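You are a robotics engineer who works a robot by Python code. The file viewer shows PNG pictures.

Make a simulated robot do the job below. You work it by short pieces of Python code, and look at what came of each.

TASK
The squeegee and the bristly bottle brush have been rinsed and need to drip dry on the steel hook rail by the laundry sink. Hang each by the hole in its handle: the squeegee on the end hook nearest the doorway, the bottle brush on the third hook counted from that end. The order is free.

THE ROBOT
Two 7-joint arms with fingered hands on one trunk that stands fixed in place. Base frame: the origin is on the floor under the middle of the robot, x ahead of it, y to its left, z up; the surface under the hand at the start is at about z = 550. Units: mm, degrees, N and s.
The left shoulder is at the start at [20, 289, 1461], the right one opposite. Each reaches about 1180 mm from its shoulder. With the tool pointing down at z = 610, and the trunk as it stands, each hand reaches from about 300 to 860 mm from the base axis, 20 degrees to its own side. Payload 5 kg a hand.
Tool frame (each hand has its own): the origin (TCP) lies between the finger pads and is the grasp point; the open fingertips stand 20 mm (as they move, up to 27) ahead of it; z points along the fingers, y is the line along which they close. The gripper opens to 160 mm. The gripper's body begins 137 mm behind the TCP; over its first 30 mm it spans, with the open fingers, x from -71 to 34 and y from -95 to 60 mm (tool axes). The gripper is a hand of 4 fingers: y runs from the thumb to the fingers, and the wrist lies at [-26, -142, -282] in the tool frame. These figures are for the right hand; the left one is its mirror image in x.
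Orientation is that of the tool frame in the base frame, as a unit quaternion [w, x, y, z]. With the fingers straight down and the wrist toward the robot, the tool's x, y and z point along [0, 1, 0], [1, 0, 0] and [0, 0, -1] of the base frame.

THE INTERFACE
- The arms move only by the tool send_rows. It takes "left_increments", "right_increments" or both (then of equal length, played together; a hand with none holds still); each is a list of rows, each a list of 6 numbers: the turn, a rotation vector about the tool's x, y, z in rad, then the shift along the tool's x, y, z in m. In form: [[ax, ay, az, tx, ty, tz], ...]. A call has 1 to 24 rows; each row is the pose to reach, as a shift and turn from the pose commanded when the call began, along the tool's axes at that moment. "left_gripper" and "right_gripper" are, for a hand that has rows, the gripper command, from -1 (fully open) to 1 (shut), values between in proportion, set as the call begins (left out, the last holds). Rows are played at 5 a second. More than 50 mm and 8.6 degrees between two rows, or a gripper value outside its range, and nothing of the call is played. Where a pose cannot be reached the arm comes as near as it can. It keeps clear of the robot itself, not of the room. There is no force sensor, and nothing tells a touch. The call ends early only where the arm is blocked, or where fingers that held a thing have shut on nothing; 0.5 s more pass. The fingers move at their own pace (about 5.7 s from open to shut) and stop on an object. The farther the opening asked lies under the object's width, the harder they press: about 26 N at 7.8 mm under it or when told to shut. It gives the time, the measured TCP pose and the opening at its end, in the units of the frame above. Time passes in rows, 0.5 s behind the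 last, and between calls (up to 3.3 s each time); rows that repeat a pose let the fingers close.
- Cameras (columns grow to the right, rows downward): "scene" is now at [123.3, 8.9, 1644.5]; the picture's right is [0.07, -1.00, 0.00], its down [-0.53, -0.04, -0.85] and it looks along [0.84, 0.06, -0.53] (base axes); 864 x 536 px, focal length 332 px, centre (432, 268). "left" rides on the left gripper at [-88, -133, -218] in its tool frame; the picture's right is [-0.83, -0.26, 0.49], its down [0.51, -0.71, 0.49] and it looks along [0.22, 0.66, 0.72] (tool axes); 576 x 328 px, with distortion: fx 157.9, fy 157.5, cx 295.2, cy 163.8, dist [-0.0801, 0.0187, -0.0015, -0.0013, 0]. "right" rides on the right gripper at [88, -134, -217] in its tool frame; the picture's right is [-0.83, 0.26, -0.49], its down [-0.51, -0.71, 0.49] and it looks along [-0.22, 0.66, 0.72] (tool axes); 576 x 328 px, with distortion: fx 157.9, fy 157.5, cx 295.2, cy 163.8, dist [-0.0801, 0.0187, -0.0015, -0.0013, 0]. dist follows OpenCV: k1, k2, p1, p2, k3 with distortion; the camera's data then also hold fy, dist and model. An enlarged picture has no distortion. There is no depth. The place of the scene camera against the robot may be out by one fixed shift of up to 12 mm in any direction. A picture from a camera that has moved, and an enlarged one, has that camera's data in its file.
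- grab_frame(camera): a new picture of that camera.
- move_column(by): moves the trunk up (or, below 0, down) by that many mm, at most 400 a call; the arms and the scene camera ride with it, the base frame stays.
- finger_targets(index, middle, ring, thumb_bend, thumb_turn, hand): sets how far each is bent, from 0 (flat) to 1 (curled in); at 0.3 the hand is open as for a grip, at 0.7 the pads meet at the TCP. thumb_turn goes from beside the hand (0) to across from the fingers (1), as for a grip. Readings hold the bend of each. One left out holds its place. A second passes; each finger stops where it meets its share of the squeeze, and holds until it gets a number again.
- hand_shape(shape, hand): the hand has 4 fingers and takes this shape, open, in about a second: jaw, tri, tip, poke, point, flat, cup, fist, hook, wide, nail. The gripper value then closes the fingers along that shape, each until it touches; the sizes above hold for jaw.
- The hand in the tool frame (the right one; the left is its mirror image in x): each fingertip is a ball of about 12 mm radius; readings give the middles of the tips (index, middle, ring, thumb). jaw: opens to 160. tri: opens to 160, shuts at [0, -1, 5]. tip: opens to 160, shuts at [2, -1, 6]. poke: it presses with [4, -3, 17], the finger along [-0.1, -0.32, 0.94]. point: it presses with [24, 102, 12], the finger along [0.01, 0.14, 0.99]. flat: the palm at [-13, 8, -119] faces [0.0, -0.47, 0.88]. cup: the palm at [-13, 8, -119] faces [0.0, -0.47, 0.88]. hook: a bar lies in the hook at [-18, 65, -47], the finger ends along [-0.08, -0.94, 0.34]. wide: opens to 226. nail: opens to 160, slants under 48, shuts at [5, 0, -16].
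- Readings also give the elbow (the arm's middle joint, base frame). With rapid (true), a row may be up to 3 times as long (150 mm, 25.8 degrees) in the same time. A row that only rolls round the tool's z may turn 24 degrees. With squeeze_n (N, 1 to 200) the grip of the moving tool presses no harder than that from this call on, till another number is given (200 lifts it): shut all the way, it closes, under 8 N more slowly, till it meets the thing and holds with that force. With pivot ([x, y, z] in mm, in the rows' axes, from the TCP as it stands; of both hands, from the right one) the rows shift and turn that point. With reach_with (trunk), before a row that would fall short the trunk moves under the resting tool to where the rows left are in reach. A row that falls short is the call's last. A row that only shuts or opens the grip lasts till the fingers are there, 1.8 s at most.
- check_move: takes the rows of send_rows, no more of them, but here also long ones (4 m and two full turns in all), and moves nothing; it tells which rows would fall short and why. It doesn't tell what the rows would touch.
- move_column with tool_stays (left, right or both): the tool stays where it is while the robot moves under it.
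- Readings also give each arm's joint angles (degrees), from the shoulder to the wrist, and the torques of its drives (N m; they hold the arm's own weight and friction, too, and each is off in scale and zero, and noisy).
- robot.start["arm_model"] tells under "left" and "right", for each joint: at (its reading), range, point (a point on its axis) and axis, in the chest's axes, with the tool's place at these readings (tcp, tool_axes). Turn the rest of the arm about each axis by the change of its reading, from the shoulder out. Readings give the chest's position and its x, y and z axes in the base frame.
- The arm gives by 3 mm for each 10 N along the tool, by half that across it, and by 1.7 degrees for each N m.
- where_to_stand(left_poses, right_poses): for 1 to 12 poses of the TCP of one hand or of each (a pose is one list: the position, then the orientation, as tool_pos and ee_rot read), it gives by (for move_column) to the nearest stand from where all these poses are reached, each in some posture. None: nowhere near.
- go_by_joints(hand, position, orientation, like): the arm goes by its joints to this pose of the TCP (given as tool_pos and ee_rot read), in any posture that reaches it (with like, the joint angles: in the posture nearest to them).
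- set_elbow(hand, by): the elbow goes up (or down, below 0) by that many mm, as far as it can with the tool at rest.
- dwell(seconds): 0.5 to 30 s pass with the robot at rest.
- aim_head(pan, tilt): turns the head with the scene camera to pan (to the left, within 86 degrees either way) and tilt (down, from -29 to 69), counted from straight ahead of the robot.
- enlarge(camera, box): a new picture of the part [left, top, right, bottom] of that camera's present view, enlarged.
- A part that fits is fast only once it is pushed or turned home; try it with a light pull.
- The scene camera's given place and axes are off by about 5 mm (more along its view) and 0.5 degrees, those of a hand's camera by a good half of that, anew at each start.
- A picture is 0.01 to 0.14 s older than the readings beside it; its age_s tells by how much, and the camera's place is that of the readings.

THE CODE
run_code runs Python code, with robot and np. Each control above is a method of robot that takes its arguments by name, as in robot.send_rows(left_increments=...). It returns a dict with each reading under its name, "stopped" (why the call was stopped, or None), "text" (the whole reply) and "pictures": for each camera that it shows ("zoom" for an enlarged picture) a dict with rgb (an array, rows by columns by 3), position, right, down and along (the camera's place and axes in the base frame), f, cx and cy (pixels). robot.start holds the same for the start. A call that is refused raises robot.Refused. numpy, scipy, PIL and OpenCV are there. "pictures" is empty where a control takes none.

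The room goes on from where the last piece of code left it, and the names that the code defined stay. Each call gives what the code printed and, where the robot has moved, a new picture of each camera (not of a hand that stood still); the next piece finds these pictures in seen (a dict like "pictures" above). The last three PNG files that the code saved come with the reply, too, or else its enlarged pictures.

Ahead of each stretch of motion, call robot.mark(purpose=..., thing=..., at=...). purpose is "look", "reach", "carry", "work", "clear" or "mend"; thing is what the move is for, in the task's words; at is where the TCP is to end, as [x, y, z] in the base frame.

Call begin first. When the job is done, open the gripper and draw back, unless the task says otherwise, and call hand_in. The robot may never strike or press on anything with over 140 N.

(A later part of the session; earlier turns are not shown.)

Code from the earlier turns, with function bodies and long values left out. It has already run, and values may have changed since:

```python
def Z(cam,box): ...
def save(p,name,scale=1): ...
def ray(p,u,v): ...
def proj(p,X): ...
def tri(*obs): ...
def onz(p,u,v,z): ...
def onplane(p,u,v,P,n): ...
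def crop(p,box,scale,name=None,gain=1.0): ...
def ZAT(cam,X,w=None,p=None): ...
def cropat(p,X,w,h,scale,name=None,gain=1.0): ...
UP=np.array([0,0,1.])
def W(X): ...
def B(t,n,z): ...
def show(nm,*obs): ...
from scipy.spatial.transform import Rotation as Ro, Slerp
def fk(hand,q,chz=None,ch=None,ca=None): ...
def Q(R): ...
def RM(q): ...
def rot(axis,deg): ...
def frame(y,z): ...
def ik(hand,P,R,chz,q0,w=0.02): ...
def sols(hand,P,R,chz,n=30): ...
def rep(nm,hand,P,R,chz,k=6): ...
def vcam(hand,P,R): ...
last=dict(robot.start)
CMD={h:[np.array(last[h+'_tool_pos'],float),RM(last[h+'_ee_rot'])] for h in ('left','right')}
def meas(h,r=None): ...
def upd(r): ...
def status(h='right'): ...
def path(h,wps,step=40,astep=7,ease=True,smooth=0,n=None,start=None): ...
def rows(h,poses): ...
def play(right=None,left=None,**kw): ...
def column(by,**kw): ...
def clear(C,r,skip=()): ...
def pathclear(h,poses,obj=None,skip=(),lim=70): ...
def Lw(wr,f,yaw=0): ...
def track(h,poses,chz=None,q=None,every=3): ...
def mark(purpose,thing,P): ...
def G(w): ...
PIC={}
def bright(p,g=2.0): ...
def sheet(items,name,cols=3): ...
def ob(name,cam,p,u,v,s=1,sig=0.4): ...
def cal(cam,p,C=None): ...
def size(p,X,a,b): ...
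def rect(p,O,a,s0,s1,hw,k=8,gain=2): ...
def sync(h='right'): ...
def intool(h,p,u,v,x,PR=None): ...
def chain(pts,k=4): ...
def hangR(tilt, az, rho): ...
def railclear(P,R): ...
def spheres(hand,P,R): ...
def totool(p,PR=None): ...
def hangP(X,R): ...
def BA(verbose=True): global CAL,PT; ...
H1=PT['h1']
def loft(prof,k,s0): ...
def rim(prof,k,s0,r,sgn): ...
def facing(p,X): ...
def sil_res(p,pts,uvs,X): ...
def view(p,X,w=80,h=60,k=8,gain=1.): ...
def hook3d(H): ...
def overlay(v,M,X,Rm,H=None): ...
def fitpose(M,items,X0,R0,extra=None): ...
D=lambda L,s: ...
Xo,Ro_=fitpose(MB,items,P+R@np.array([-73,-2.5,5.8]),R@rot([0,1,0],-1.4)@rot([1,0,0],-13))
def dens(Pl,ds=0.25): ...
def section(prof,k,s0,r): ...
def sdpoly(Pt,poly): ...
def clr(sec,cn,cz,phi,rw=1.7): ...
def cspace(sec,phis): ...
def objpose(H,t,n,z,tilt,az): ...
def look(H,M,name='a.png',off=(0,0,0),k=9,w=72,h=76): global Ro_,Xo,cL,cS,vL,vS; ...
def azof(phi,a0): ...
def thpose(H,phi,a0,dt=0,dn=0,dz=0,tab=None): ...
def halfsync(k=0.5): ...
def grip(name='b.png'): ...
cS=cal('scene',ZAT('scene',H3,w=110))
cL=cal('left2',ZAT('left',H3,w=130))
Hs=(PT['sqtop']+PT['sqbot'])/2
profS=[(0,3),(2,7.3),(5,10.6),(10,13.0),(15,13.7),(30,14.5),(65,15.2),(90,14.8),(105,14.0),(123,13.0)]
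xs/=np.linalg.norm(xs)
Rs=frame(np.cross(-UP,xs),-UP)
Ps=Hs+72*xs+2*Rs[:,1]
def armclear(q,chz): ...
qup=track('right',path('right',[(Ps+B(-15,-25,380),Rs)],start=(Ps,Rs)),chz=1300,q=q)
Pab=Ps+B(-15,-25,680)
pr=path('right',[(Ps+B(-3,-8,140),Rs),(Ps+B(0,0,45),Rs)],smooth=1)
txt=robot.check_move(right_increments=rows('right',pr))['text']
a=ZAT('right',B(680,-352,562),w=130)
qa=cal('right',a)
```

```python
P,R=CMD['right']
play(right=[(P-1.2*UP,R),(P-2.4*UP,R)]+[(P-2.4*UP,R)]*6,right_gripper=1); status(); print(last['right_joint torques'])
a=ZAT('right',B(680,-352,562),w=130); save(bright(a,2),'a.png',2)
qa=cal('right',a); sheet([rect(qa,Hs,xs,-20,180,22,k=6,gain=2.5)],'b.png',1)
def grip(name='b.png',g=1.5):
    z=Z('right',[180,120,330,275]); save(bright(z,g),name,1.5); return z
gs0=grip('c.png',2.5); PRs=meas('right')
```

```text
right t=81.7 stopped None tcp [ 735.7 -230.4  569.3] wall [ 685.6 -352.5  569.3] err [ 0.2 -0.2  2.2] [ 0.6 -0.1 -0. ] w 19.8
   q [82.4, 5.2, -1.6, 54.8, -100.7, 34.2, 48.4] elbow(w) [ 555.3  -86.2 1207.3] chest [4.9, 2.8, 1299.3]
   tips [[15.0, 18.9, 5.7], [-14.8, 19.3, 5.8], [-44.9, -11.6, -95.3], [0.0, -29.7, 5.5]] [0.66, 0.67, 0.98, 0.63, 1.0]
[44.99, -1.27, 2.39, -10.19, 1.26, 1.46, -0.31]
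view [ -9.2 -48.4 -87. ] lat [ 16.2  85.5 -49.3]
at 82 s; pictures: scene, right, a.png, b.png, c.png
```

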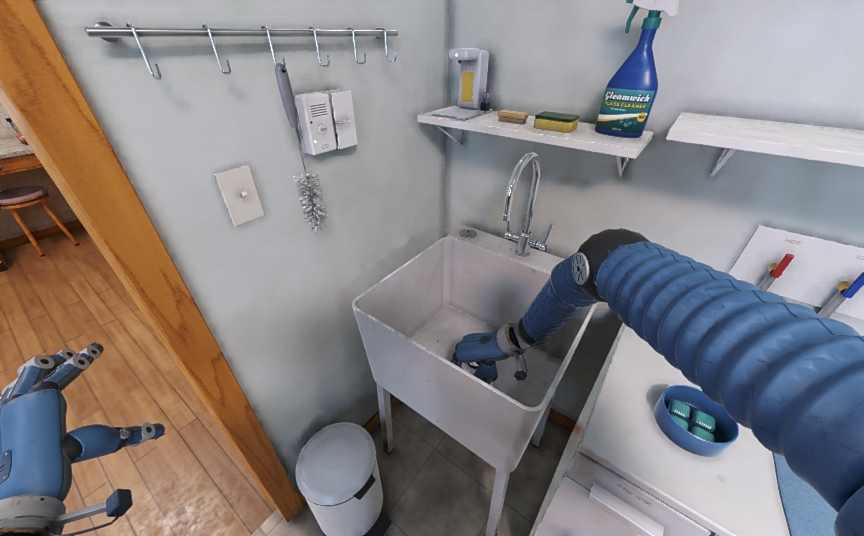

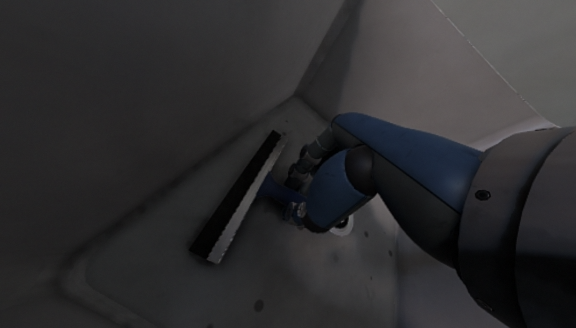

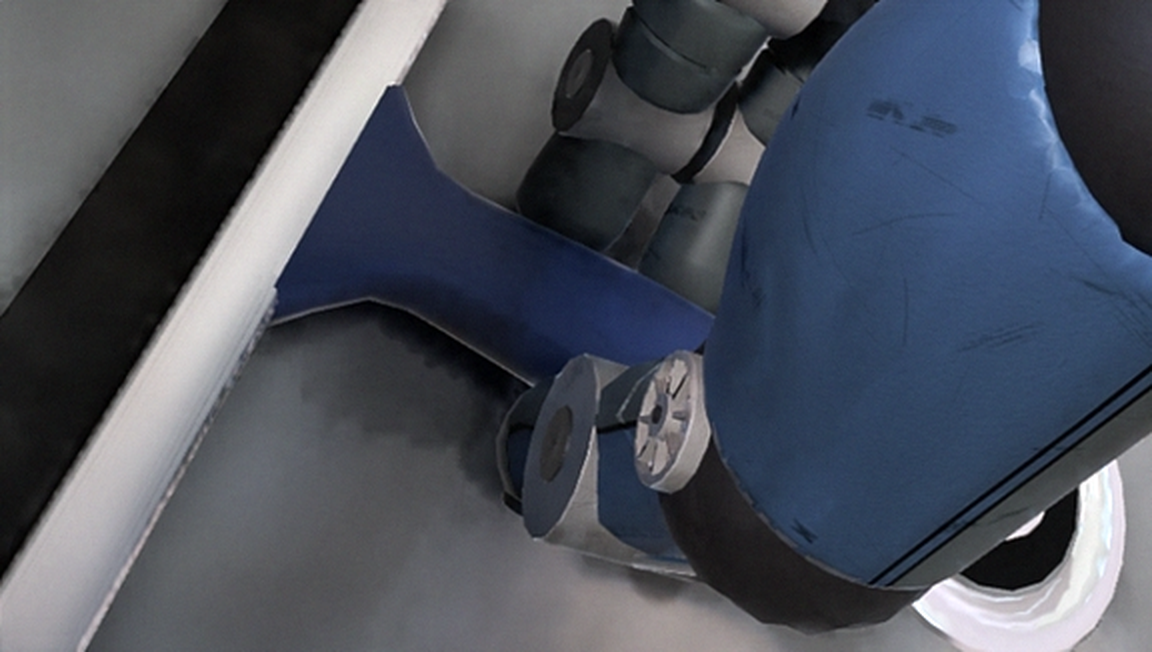

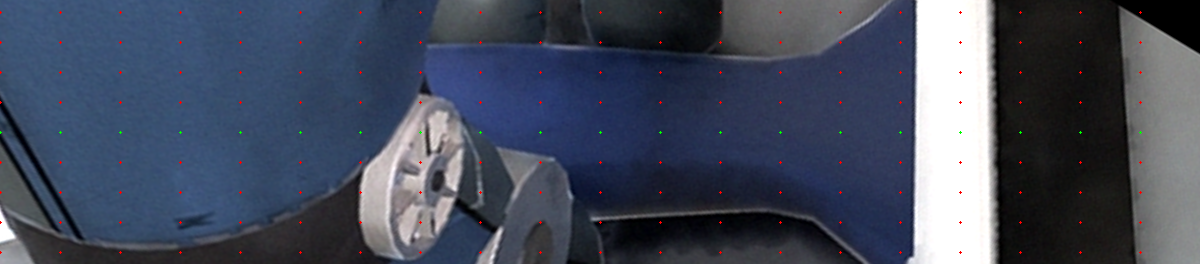

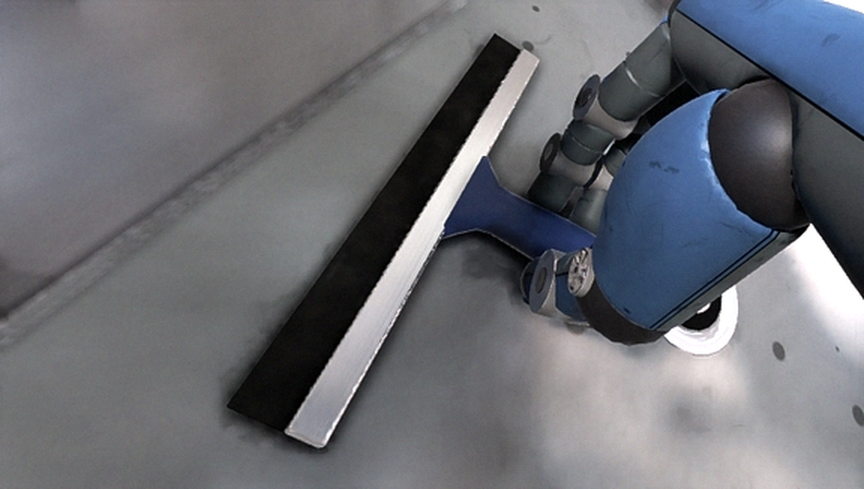

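```python
SQ=np.concatenate([chain([[-76,-5,8,14],[55,-5,8,14]],6),chain([[68,-125,10,8],[68,115,10,8]],12),chain([[94,-127,12,5],[94,117,12,5]],12)])
sync(); P,R=CMD['right']
pr=path('right',[(P+B(2,-3,30),Rs)],step=8,ease=False)
pr+=path('right',[(P+B(15,-30,200),Rs),(P+B(5,-45,390),Rs)],start=pr[-1],smooth=2,step=35)
pathclear('right',pr,SQ)
txt=robot.check_move(right_increments=rows('right',pr))['text']; print(txt[:50])
if txt.startswith('every row'):
    mark('carry','squeegee',H1+B(0,-10,-95))
    play(right=pr); status()
    P,R=meas('right')
    gs1=grip('b.png'); c=ZAT('scene',P+R@np.array([20,0,0]),w=200); c2=ZAT('scene',P+R@np.array([-50,0,0]),w=100); PRs1=meas('right')
    save(bright(c,1.3),'c.png',1.5); save(bright(c2,1.3),'a.png',1.5)
```

```text
right 17 {('hand', 'sinkF'): (59, 0), ('hand', 'sinkR'): (33, 2), ('obj', 'sinkF'): (27, 0), ('obj', 'sinkR2'): (60, 0)}
every row is in reach
right fingertips at the last
right t=85.7 stopped None tcp [ 767.7 -206.5  955.5] wall [ 691.6 -392.   955.5] err [ 1.   5.5 -3.8] [-0.7  0.2 -0. ] w 18.8
   q [124.5, -1.1, -8.5, 83.5, -110.7, 42.5, 66.8] elbow(w) [ 493.6  -81.2 1526.3] chest [8.2, 2.1, 1297.7]
   tips [[15.6, 19.3, 5.8], [-14.8, 19.3, 5.8], [-45.0, -7.0, -102.4], [0.0, -29.7, 5.5]] [0.66, 0.67, 1.0, 0.63, 1.0]
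at 86 s; pictures: scene, right, b.png, c.png, a.png
```

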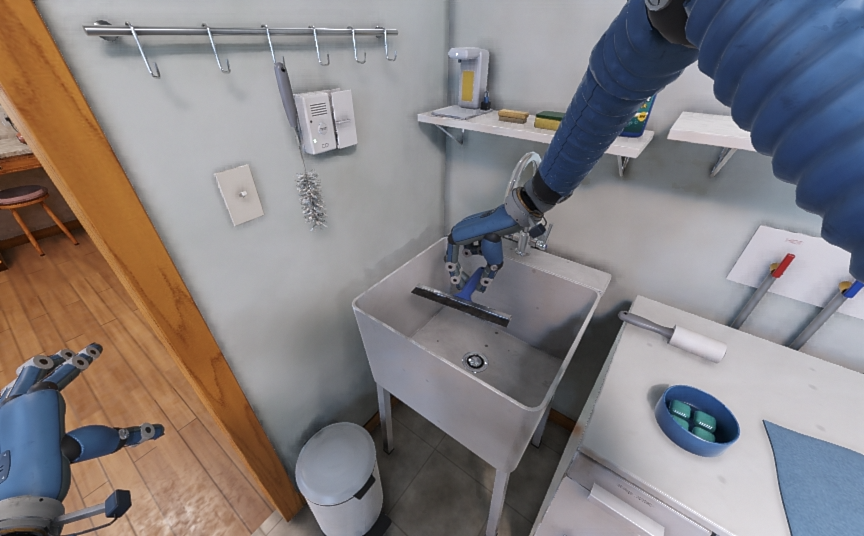

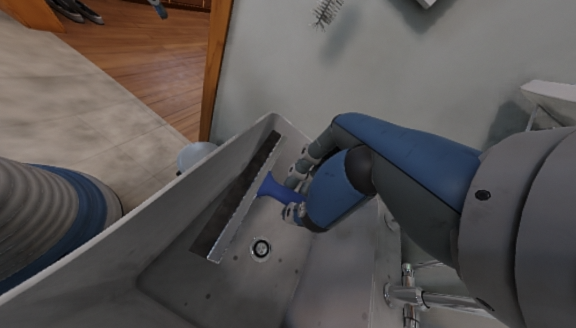

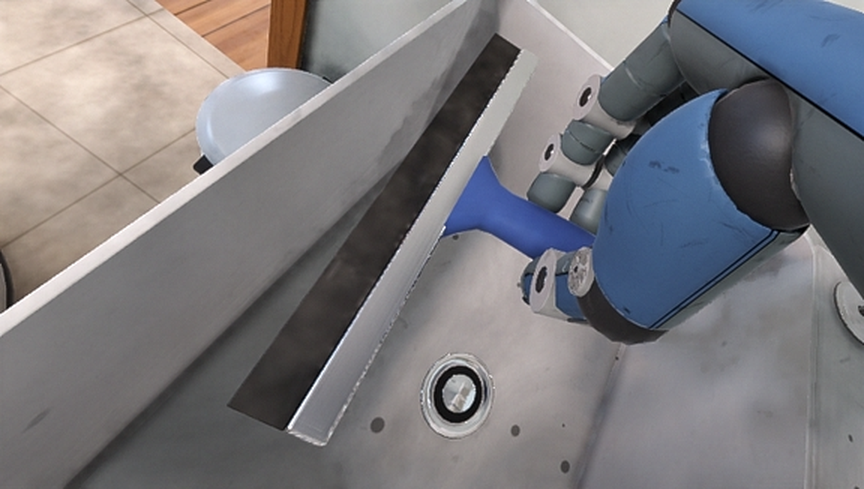

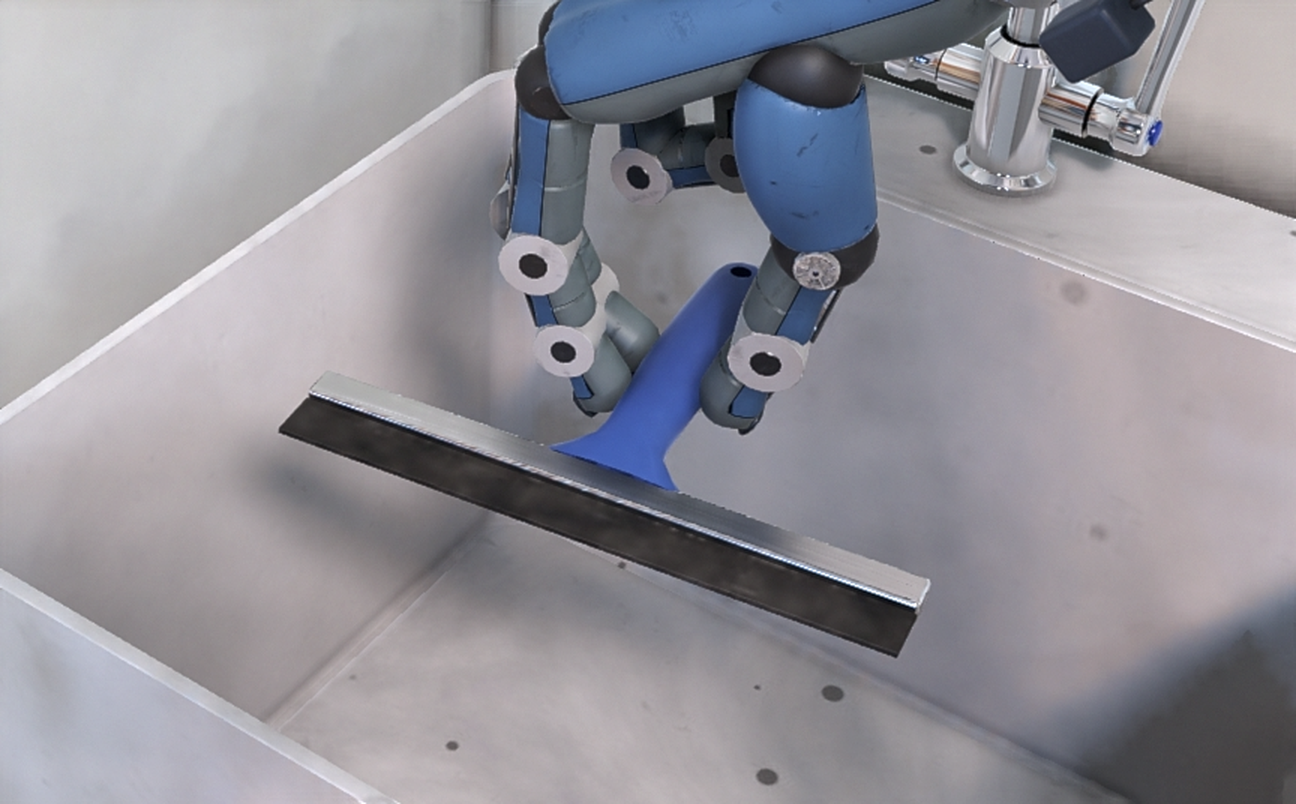

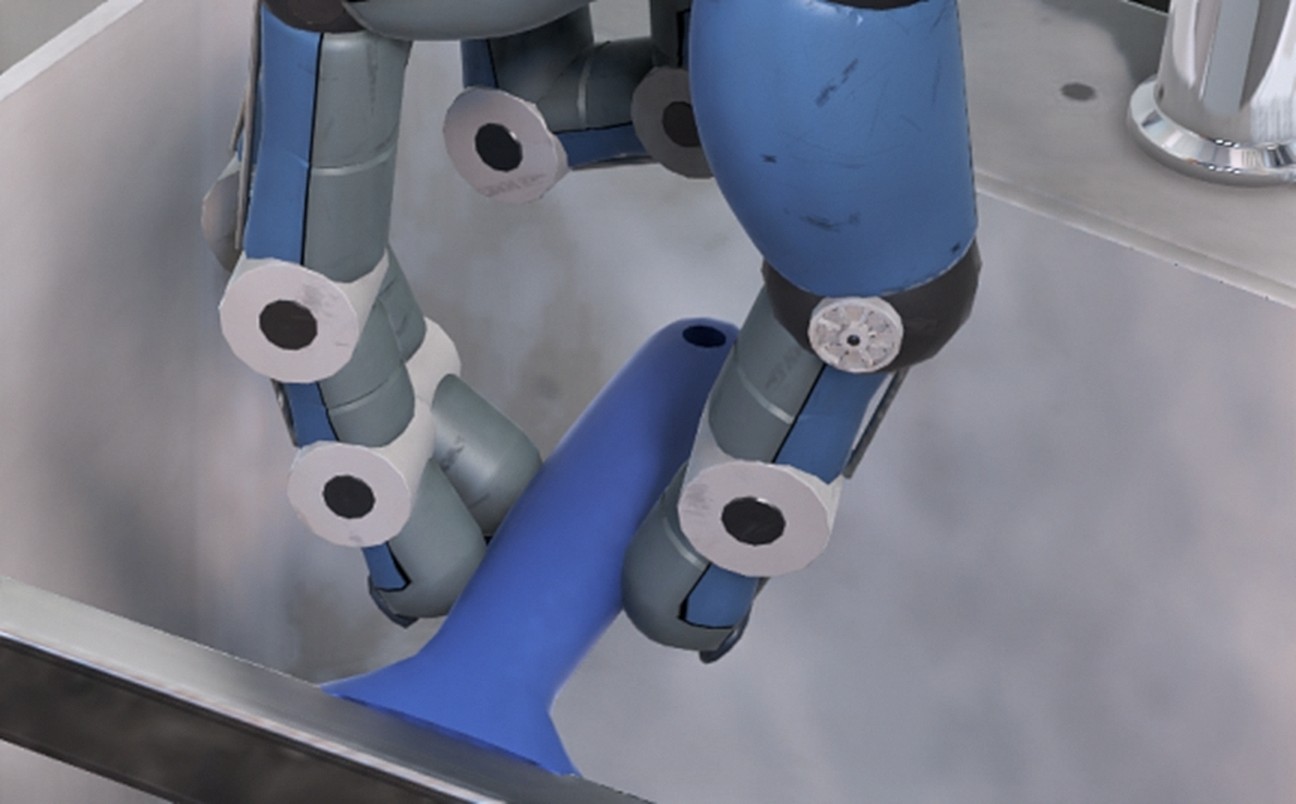

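```python
tG=totool(cal('right',gs1)); tC=totool(cal('scene',c)); tC2=totool(cal('scene',c2))
cor={}
for nm,u1,u2 in [('rubF',(497,33),(279,432)),('rubT',(228,406),(897,657)),('chF',(521,50),(308,396)),('chT',(286,431),(917,614))]:
    cor[nm],e=tri((tG,u1[0]/1.5,u1[1]/1.5),(tC,u2[0]/1.5,u2[1]/1.5)); print(nm,cor[nm],e)
yv=cor['rubF']-cor['rubT']+cor['chF']-cor['chT']; yv/=np.linalg.norm(yv); print(yv*100)
print('top',onplane(tC2,704/1.5,335/1.5,[-72,0,0],np.array([1.,0,0])))
RO=frame(yv,[0,0,1]); HOLE=np.array([-72,-6,7.5]); A0=15
pre=objpose(H1,-6,30,30,10,A0)
mark('carry','squeegee',pre[0])
column(1600-last['chest position'][2]); status(); sync(); P,R=CMD['right']
l1=ZAT('left',H1); s1=ZAT('scene',H1,w=100); PIC['l1b']=l1; PIC['s1b']=s1
pr=path('right',[(B(380,-500,1450),rot(UP,55)@R),pre],smooth=3,astep=7)
pathclear('right',pr,SQ); q=track('right',pr)
THs=np.array([(0,-6,10),(-1.2,-9.3,20),(-2.5,-11.5,30),(-4,-13.9,40),(-5,-15,45),(-6,-15.9,50),(-8,-17,60),(-10.2,-18,70),(-12.5,-18.8,80),(-14,-20,88)])
p3=[thpose(H1,f,A0,tab=THs) for f in range(10,89,6)]; pathclear('right',p3,SQ); track('right',p3,q=q)
txt=robot.check_move(right_increments=rows('right',pr))['text']; print(txt)
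if txt.startswith('every row'):
    play(right=pr); status()
    MS=dict(body=loft(profS[:7],0.77,15),top=rim(profS,.77,15,4.55,-1),bot=rim(profS,.77,15,4.55,1))
    look(H1,MS,off=(0,10,10),k=7,w=92,h=96)
```

```text
rubF [ 90.6 125.8  15.1] [1.3 1.3]
rubT [ 101.7 -124.2   15.9] [0.5 0.5]
chF [ 69.5 123.6  12.9] [0. 0.]
chT [  79.2 -125.    14.6] [0.5 0.5]
[-4.2 99.9 -0.5]
top [-72.   -7.2  -0.5]
right t=89.8 stopped None tcp [ 769.  -205.2 1257.5] wall [ 691.6 -393.8 1257.5] err [ 1.   3.7 -6.5] [-0.5  0.2 -0. ] w 19.5
   q [124.4, -1.0, -8.3, 83.7, -110.7, 42.3, 66.6] elbow(w) [ 491.2  -83.3 1825. ] chest [9.6, 1.7, 1602.4]
   tips [[15.6, 19.3, 5.8], [-15.7, 17.4, 5.9], [-45.0, -7.0, -102.4], [0.0, -29.7, 5.5]] [0.66, 0.67, 1.0, 0.63, 1.0]
right 16 {('obj', 'rail'): (37, 15), ('obj', 'hook1'): (22, 15)}
0 [ 124.   -2.   -8.   82. -112.   44.   68.] 0.0 elb [ 487.  -91. 1825.]
3 [ 129.   -7.   -5.   84. -117.   51.   66.] 0.0 elb [ 441. -104. 1857.]
6 [ 134.  -13.   -1.   82. -123.   60.   66.] 0.0 elb [ 388. -118. 1880.]
9 [ 137.  -19.    5.   76. -127.   68.   66.] 0.0 elb [ 340. -133. 1888.]
12 [ 137.  -22.   13.   67. -131.   70.   67.] 0.0 elb [ 314. -149. 1879.]
15 [ 133.  -22.   23.   60. -140.   67.   69.] 0.0 elb [ 319. -162. 1860.]
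right 14 {('hand', 'wall'): (50, 13), ('hand', 'casing'): (43, 13), ('hand', 'rail'): (36, 0), ('hand', 'hook1'): (42, 4), ('obj', 'wall'): (44, 13), ('obj', 'casing'): (30, 13), ('obj', 'rail'): (32, 0), ('obj', 'switch'): (48, 13), ('obj', 'hook1'): (-13, 1)}
0 [ 125.  -22.   26.   52. -147.   66.   73.] 0.0 elb [ 341. -185. 1813.]
3 [ 127.  -12.   35.   73. -144.   43.   48.] 0.0 elb [ 400. -141. 1843.]
6 [ 118.    1.   48.   85. -145.   24.   22.] 0.0 elb [ 494. -107. 1793.]
9 [ 100.   12.   64.   89. -154.   12.   -2.] 0.0 elb [ 572.  -76. 1667.]
12 [  80.   15.   80.   86. -163.   11.  -25.] 0.0 elb [ 586.  -52. 1521.]
13 [  74.   15.   85.   84. -163.   13.  -34.] 0.0 elb [ 576.  -47. 1476.]
every row is in reach
right fingertips at the last pose, as now bent (base frame): [[590.0, 252.0, 1460.0], [616.0, 267.0, 1465.0], [641.0, 249.0, 1577.0], [630.0, 219.0, 1462.0]]
right t=93.5 stopped None tcp [ 613.5  243.6 1466.6] wall [ 265.8 -604.2 1466.6] err [ 1.1 -0.6 -1.5] [ 0.4  0.  -0. ] w 18.7
   q [135.1, -21.7, 23.1, 63.1, -138.7, 65.9, 68.1] elbow(w) [ 315.7 -155.  1868.6] chest [7.2, 5.6, 1600.7]
   tips [[14.9, 19.3, 6.5], [-16.5, 17.7, 5.6], [-45.0, -7.0, -102.4], [0.0, -29.7, 5.5]] [0.67, 0.68, 1.0, 0.63, 1.0]
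hole by hand [-4.8 29.4 28.5] axis [-0.6 17.2 98.5]
at 94 s; pictures: scene, right, left, a.png
```

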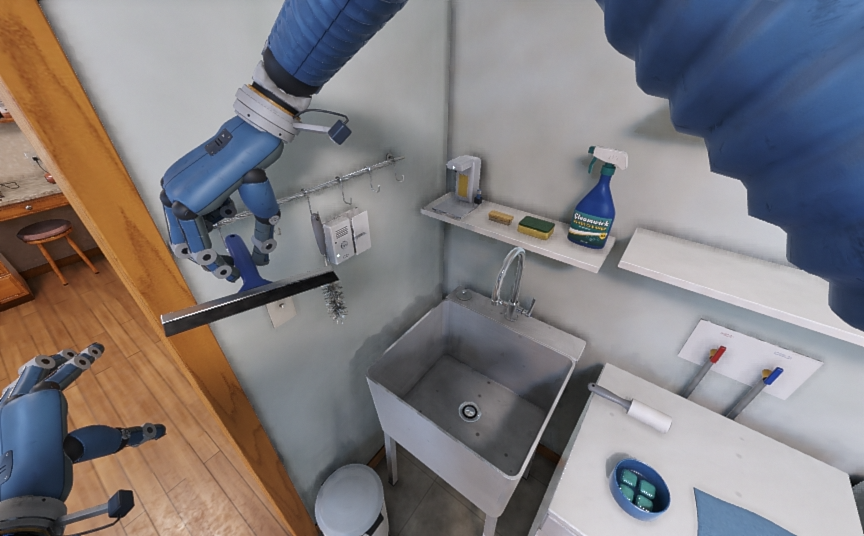

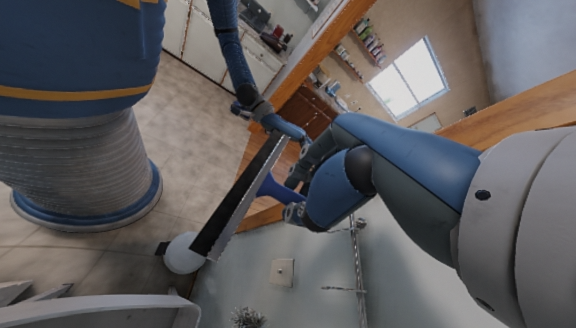

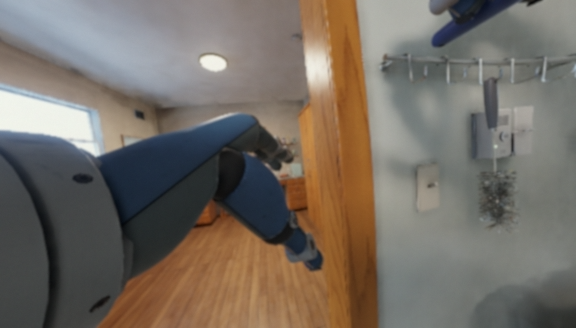

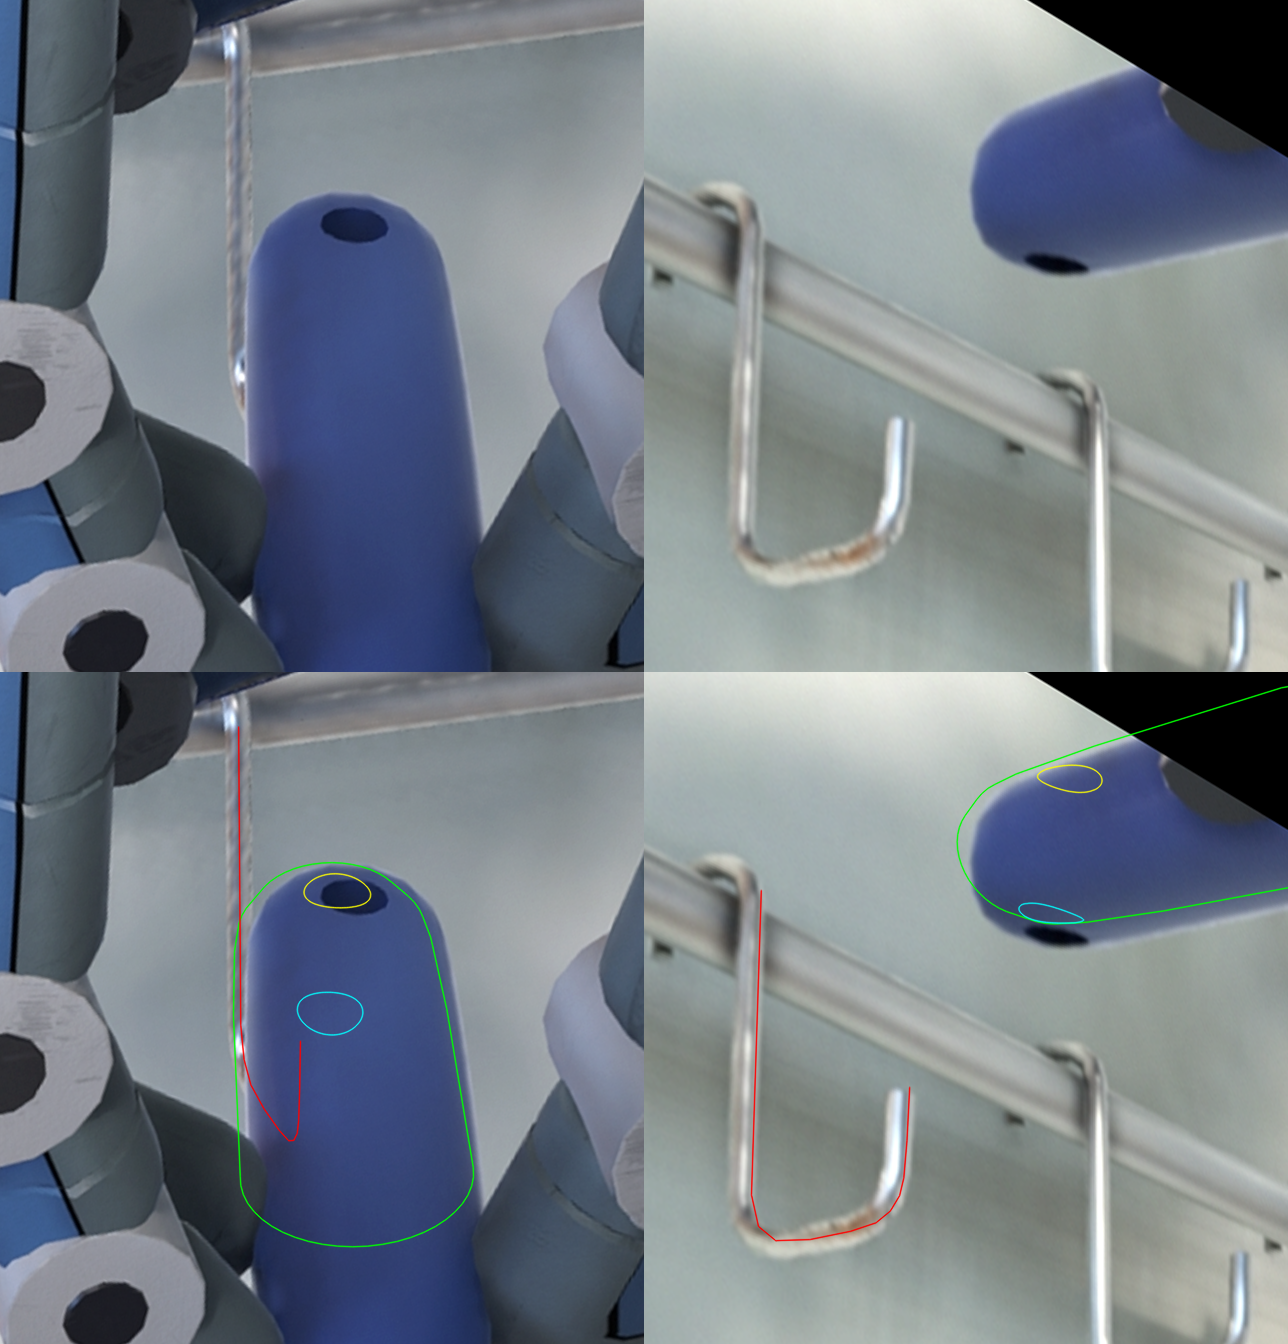

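```python
def shiftcam(v,du,dv):
    q=dict(v); q['position']=v['position']+(-du*v['right']-dv*v['down'])*np.linalg.norm(H1-v['position'])/v['f']; return q
vL2=shiftcam(vL,-9.5,4); vS2=shiftcam(vS,-0.7,0); print(proj(vL2,H1))
items=[(vS2,'body',[(250,280),(247,400),(268,225),(300,203),(345,193),(400,199),(430,226),(445,260),(468,400)]),(vS2,'top',[(321,224),(388,226),(355,208),(355,242)]),
 (vL2,'body',[(971,190),(980,145),(1005,120),(1100,84),(978,235),(1000,260),(1060,275),(1180,257),(1280,238)]),(vL2,'bot',[(1024,261),(1089,268),(1055,254),(1058,274)])]
P,R=meas('right')
for k in (0.72,0.77,0.82):
    M=dict(body=loft(profS[:7],k,15),top=rim(profS,k,15,4.55,-1),bot=rim(profS,k,15,4.55,1))
    X,Rm=fitpose(M,items,P+R@HOLE,R@RO); print(k,R.T@(X-P),np.degrees(Ro.from_matrix(R.T@Rm).as_rotvec()),W(X-H1),W(-Rm[:,2]*100))
X,Rm=fitpose(MS,items,P+R@HOLE,R@RO)
a1=overlay(vS2,MS,X,Rm,H1); a2=overlay(dict(vL2,rgb=a1['rgb']),MS,X,Rm,H1); save(a2['rgb'][:672],'a.png')
gs2=grip()
```

```text
[899.1 419.3]
fit [ 3.1 -1.4 -1.   0.3 -1.8  2. ] rms 3.04
0.72 [-73.7  -8.9   8.7] [ 0.4 -1.8  4.4] [-1.6 28.2 27.5] [-2.1 20.1 97.9]
fit [ 2.2 -1.9 -1.   0.7 -1.3  2. ] rms 2.27
0.77 [-72.6  -8.8   8.6] [ 0.7 -1.3  4.4] [-2.  29.2 27.5] [-2.4 19.  98.2]
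fit [ 1.4 -2.2 -1.   0.8 -0.6  1.9] rms 1.76
0.82 [-71.8  -8.6   8.4] [ 0.8 -0.6  4.3] [-2.3 30.  27.5] [-2.2 17.7 98.4]
fit [ 2.2 -1.9 -1.   0.7 -1.3  2. ] rms 2.27
at 94 s; pictures: a.png, b.png
```

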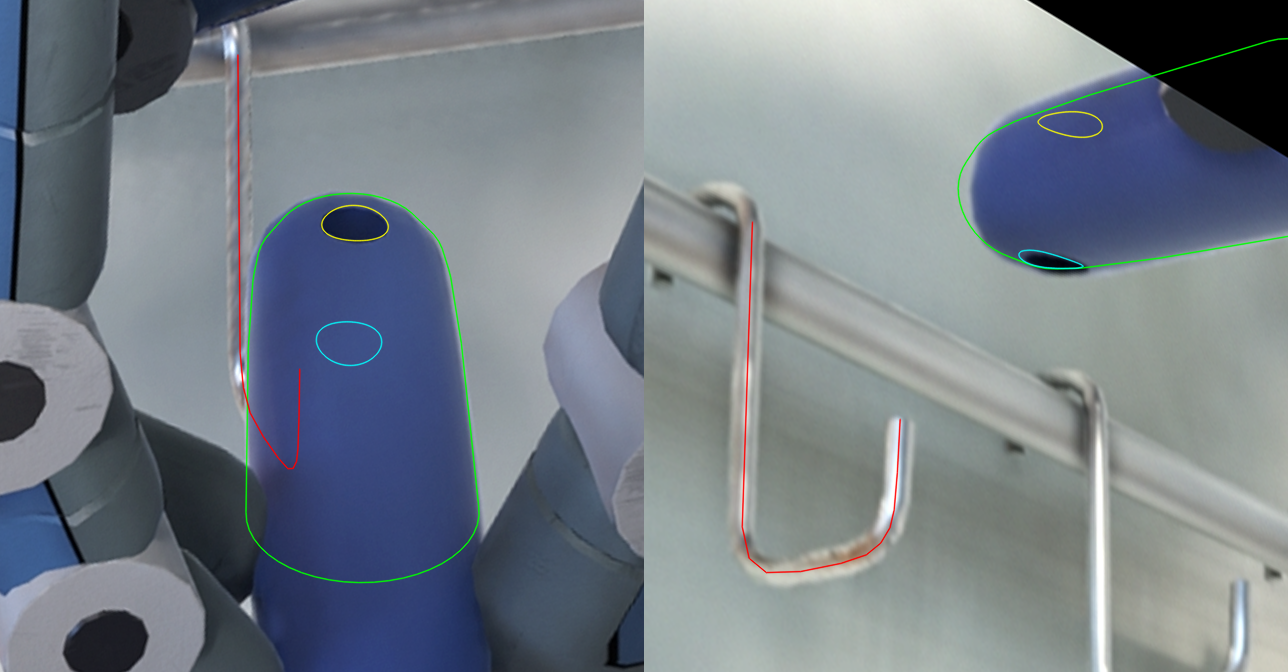

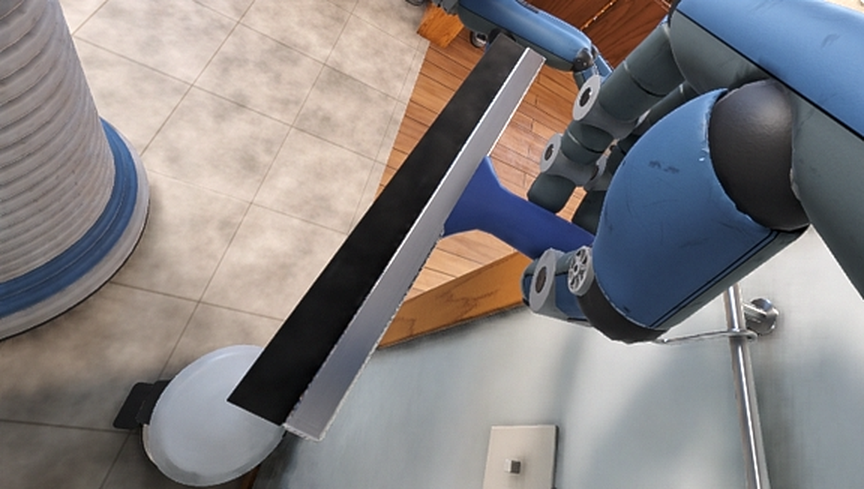

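```python
def mk(k,s0):
    pf=[(0,3),(1.6,7.5),(4.3,10.8),(9,13.0),(s0,13.7),(s0+15,14.5),(s0+50,15.2)]
    return pf,dict(body=loft(pf,k,s0),top=rim(pf,k,s0,4.55,-1),bot=rim(pf,k,s0,4.55,1))
for k,s0 in ((0.8,13.5),(0.84,13.5),(0.84,14.3),(0.88,14.3)):
    X,Rm=fitpose(mk(k,s0)[1],items,P+R@HOLE,R@RO); print(k,s0,R.T@(X-P),np.degrees(Ro.from_matrix(R.T@Rm).as_rotvec()),W(X-H1),W(-Rm[:,2]*100))
profS2,MS=mk(0.83,13.8); X,Rm=fitpose(MS,items,P+R@HOLE,R@RO)
HOLE=R.T@(X-P); RO=R.T@Rm; print(HOLE)
DL=vL2['position']-vL['position']; DS=vS2['position']-vS['position']
def look(H,M,name='a.png',off=(0,0,0),k=9,w=72,h=76):
    global cS,cL,vS,vL,Xo,Ro_
    P,R=meas('right'); Xo=P+R@HOLE; Ro_=R@RO; C=H+B(*off)
    cL=cal('left2',ZAT('left',C,w=130)); cS=cal('scene',ZAT('scene',C,w=110))
    cL['position']=cL['position']+DL; cS['position']=cS['position']+DS
    vS=view(cS,C,w,h,k,1.1); vL=view(cL,C,w,h,k,1.4)
    print('hole by hand',W(Xo-H),'axis',W(-Ro_[:,2]*100))
    sh=sheet([vS,vL,overlay(vS,M,Xo,Ro_,H),overlay(vL,M,Xo,Ro_,H)],name,2); vS,vL=sh[:2]
tg=objpose(H1,0,1.8,15,8,A0); sync(); mark('carry','squeegee',tg[0])
pr=path('right',[objpose(H1,-0.5,6,21,9,A0),tg],step=9,smooth=0.5); pathclear('right',pr)
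txt=robot.check_move(right_increments=rows('right',pr))['text']; print(txt[:50])
if txt.startswith('every row'):
    play(right=pr); status(); look(H1,MS)
```

```text
fit [ 2.  -1.9 -0.9  0.7 -0.9  1.9] rms 2.02
0.8 13.5 [-72.5  -8.7   8.4] [ 0.7 -0.9  4.3] [-2.1 29.3 27.6] [-2.3 18.3 98.3]
fit [ 1.5 -2.2 -0.9  1.3 -0.4  2. ] rms 1.83
0.84 13.5 [-71.9  -8.6   8.3] [ 1.3 -0.4  4.3] [-2.3 29.9 27.6] [-3.  17.3 98.5]
fit [ 1.  -2.3 -1.1  0.8 -0.3  1.9] rms 1.61
0.84 14.3 [-71.4  -8.6   8.4] [ 0.8 -0.3  4.3] [-2.5 30.4 27.4] [-2.1 17.3 98.5]
fit [ 0.5 -2.6 -1.1  0.5  0.2  1.8] rms 1.7
0.88 14.3 [-70.8  -8.4   8.3] [0.5 0.2 4.2] [-2.7 30.9 27.5] [-1.5 16.5 98.6]
fit [ 1.4 -2.2 -1.   1.  -0.5  1.9] rms 1.75
[-71.9  -8.6   8.4]
right 6 {('hand', 'casing'): (55, 5), ('hand', 'rail'): (44, 5), ('hand', 'hook1'): (50, 5)}
every row is in reach
right fingertips at the last
right t=95.2 stopped None tcp [ 637.   260.8 1458.3] wall [ 270.4 -633.  1458.3] err [-0.2 -1.5  1.2] [-0.1 -0.1  0.1] w 18.8
   q [126.5, -22.9, 23.5, 49.1, -144.4, 72.7, 73.9] elbow(w) [ 331.3 -183.3 1817.4] chest [8.3, 6.5, 1600.1]
   tips [[14.9, 19.3, 6.5], [-16.5, 17.7, 5.6], [-45.0, -7.0, -102.4], [0.0, -29.7, 5.5]] [0.67, 0.68, 1.0, 0.63, 1.0]
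hole by hand [-0.   0.3 16.3] axis [ 0.1 14.1 99. ]
at 95 s; pictures: scene, right, a.png
```

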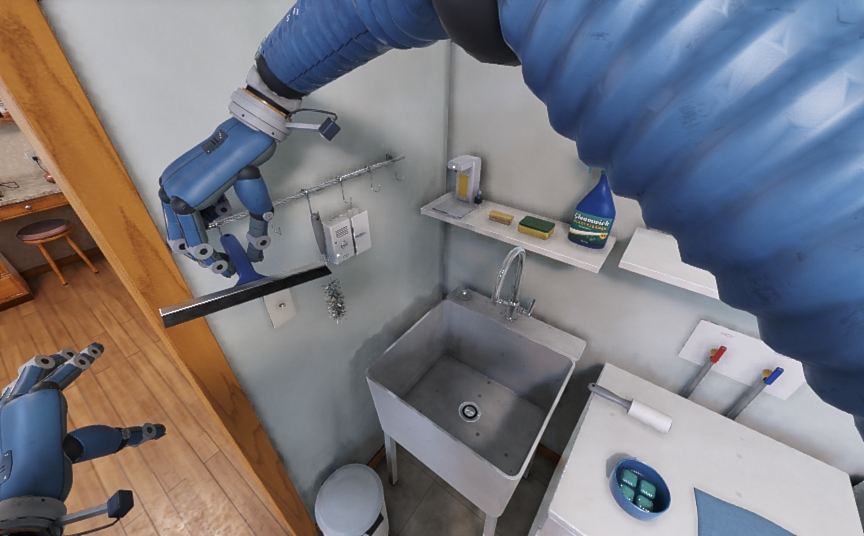

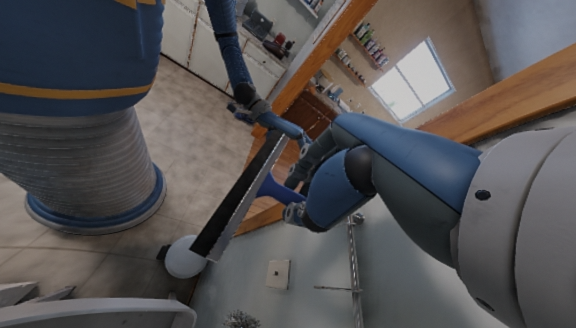

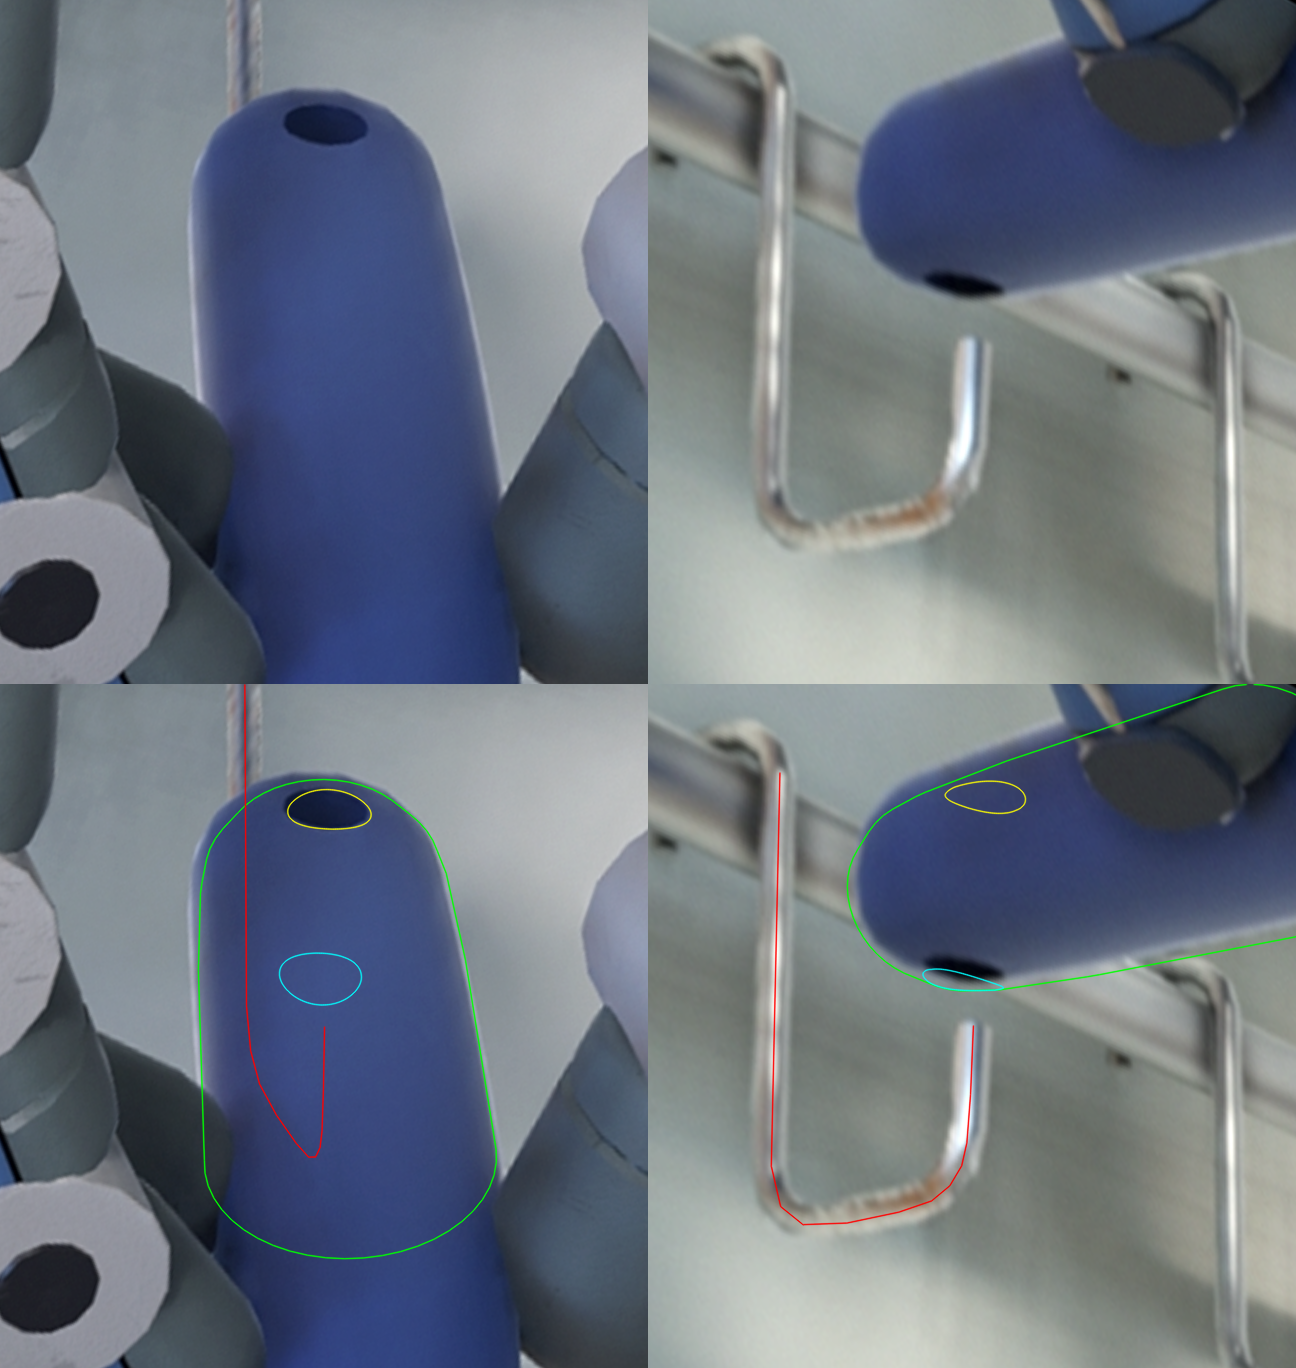

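```python
sync(); tq0=np.array(last['right_joint torques'])
pr=path('right',[objpose(H1,0.4,1.6,11,8,A0),objpose(H1,0.4,0.8,2,9,A0),objpose(H1,0.3,-0.2,-5.5,11,A0)],step=3)
play(right=pr); status(); look(H1,MS,off=(0,0,-8)); print(tq0,last['right_joint torques']); g=grip()
```

```text
right t=98.7 stopped None tcp [ 637.3  260.8 1433. ] wall [ 270.7 -633.2 1433. ] err [-0.2  0.4  0.1] [-0.3 -0.   0. ] w 18.8
   q [127.3, -21.7, 24.2, 55.4, -142.7, 67.0, 68.0] elbow(w) [ 337.5 -179.9 1823.5] chest [10.4, 8.4, 1602.2]
   tips [[14.9, 19.3, 6.5], [-16.3, 18.0, 4.0], [-45.0, -7.0, -102.4], [-1.0, -29.6, 5.5]] [0.67, 0.68, 1.0, 0.63, 1.0]
hole by hand [ 0.   0.2 -5.4] axis [ 0.6 19.2 98.1]
[ 48.1  18.6   4.9 -20.9   3.8   0.5   0.1] [46.97, 14.77, 7.05, -18.59, 3.37, 2.28, 0.45]
at 99 s; pictures: scene, right, a.png, b.png
```

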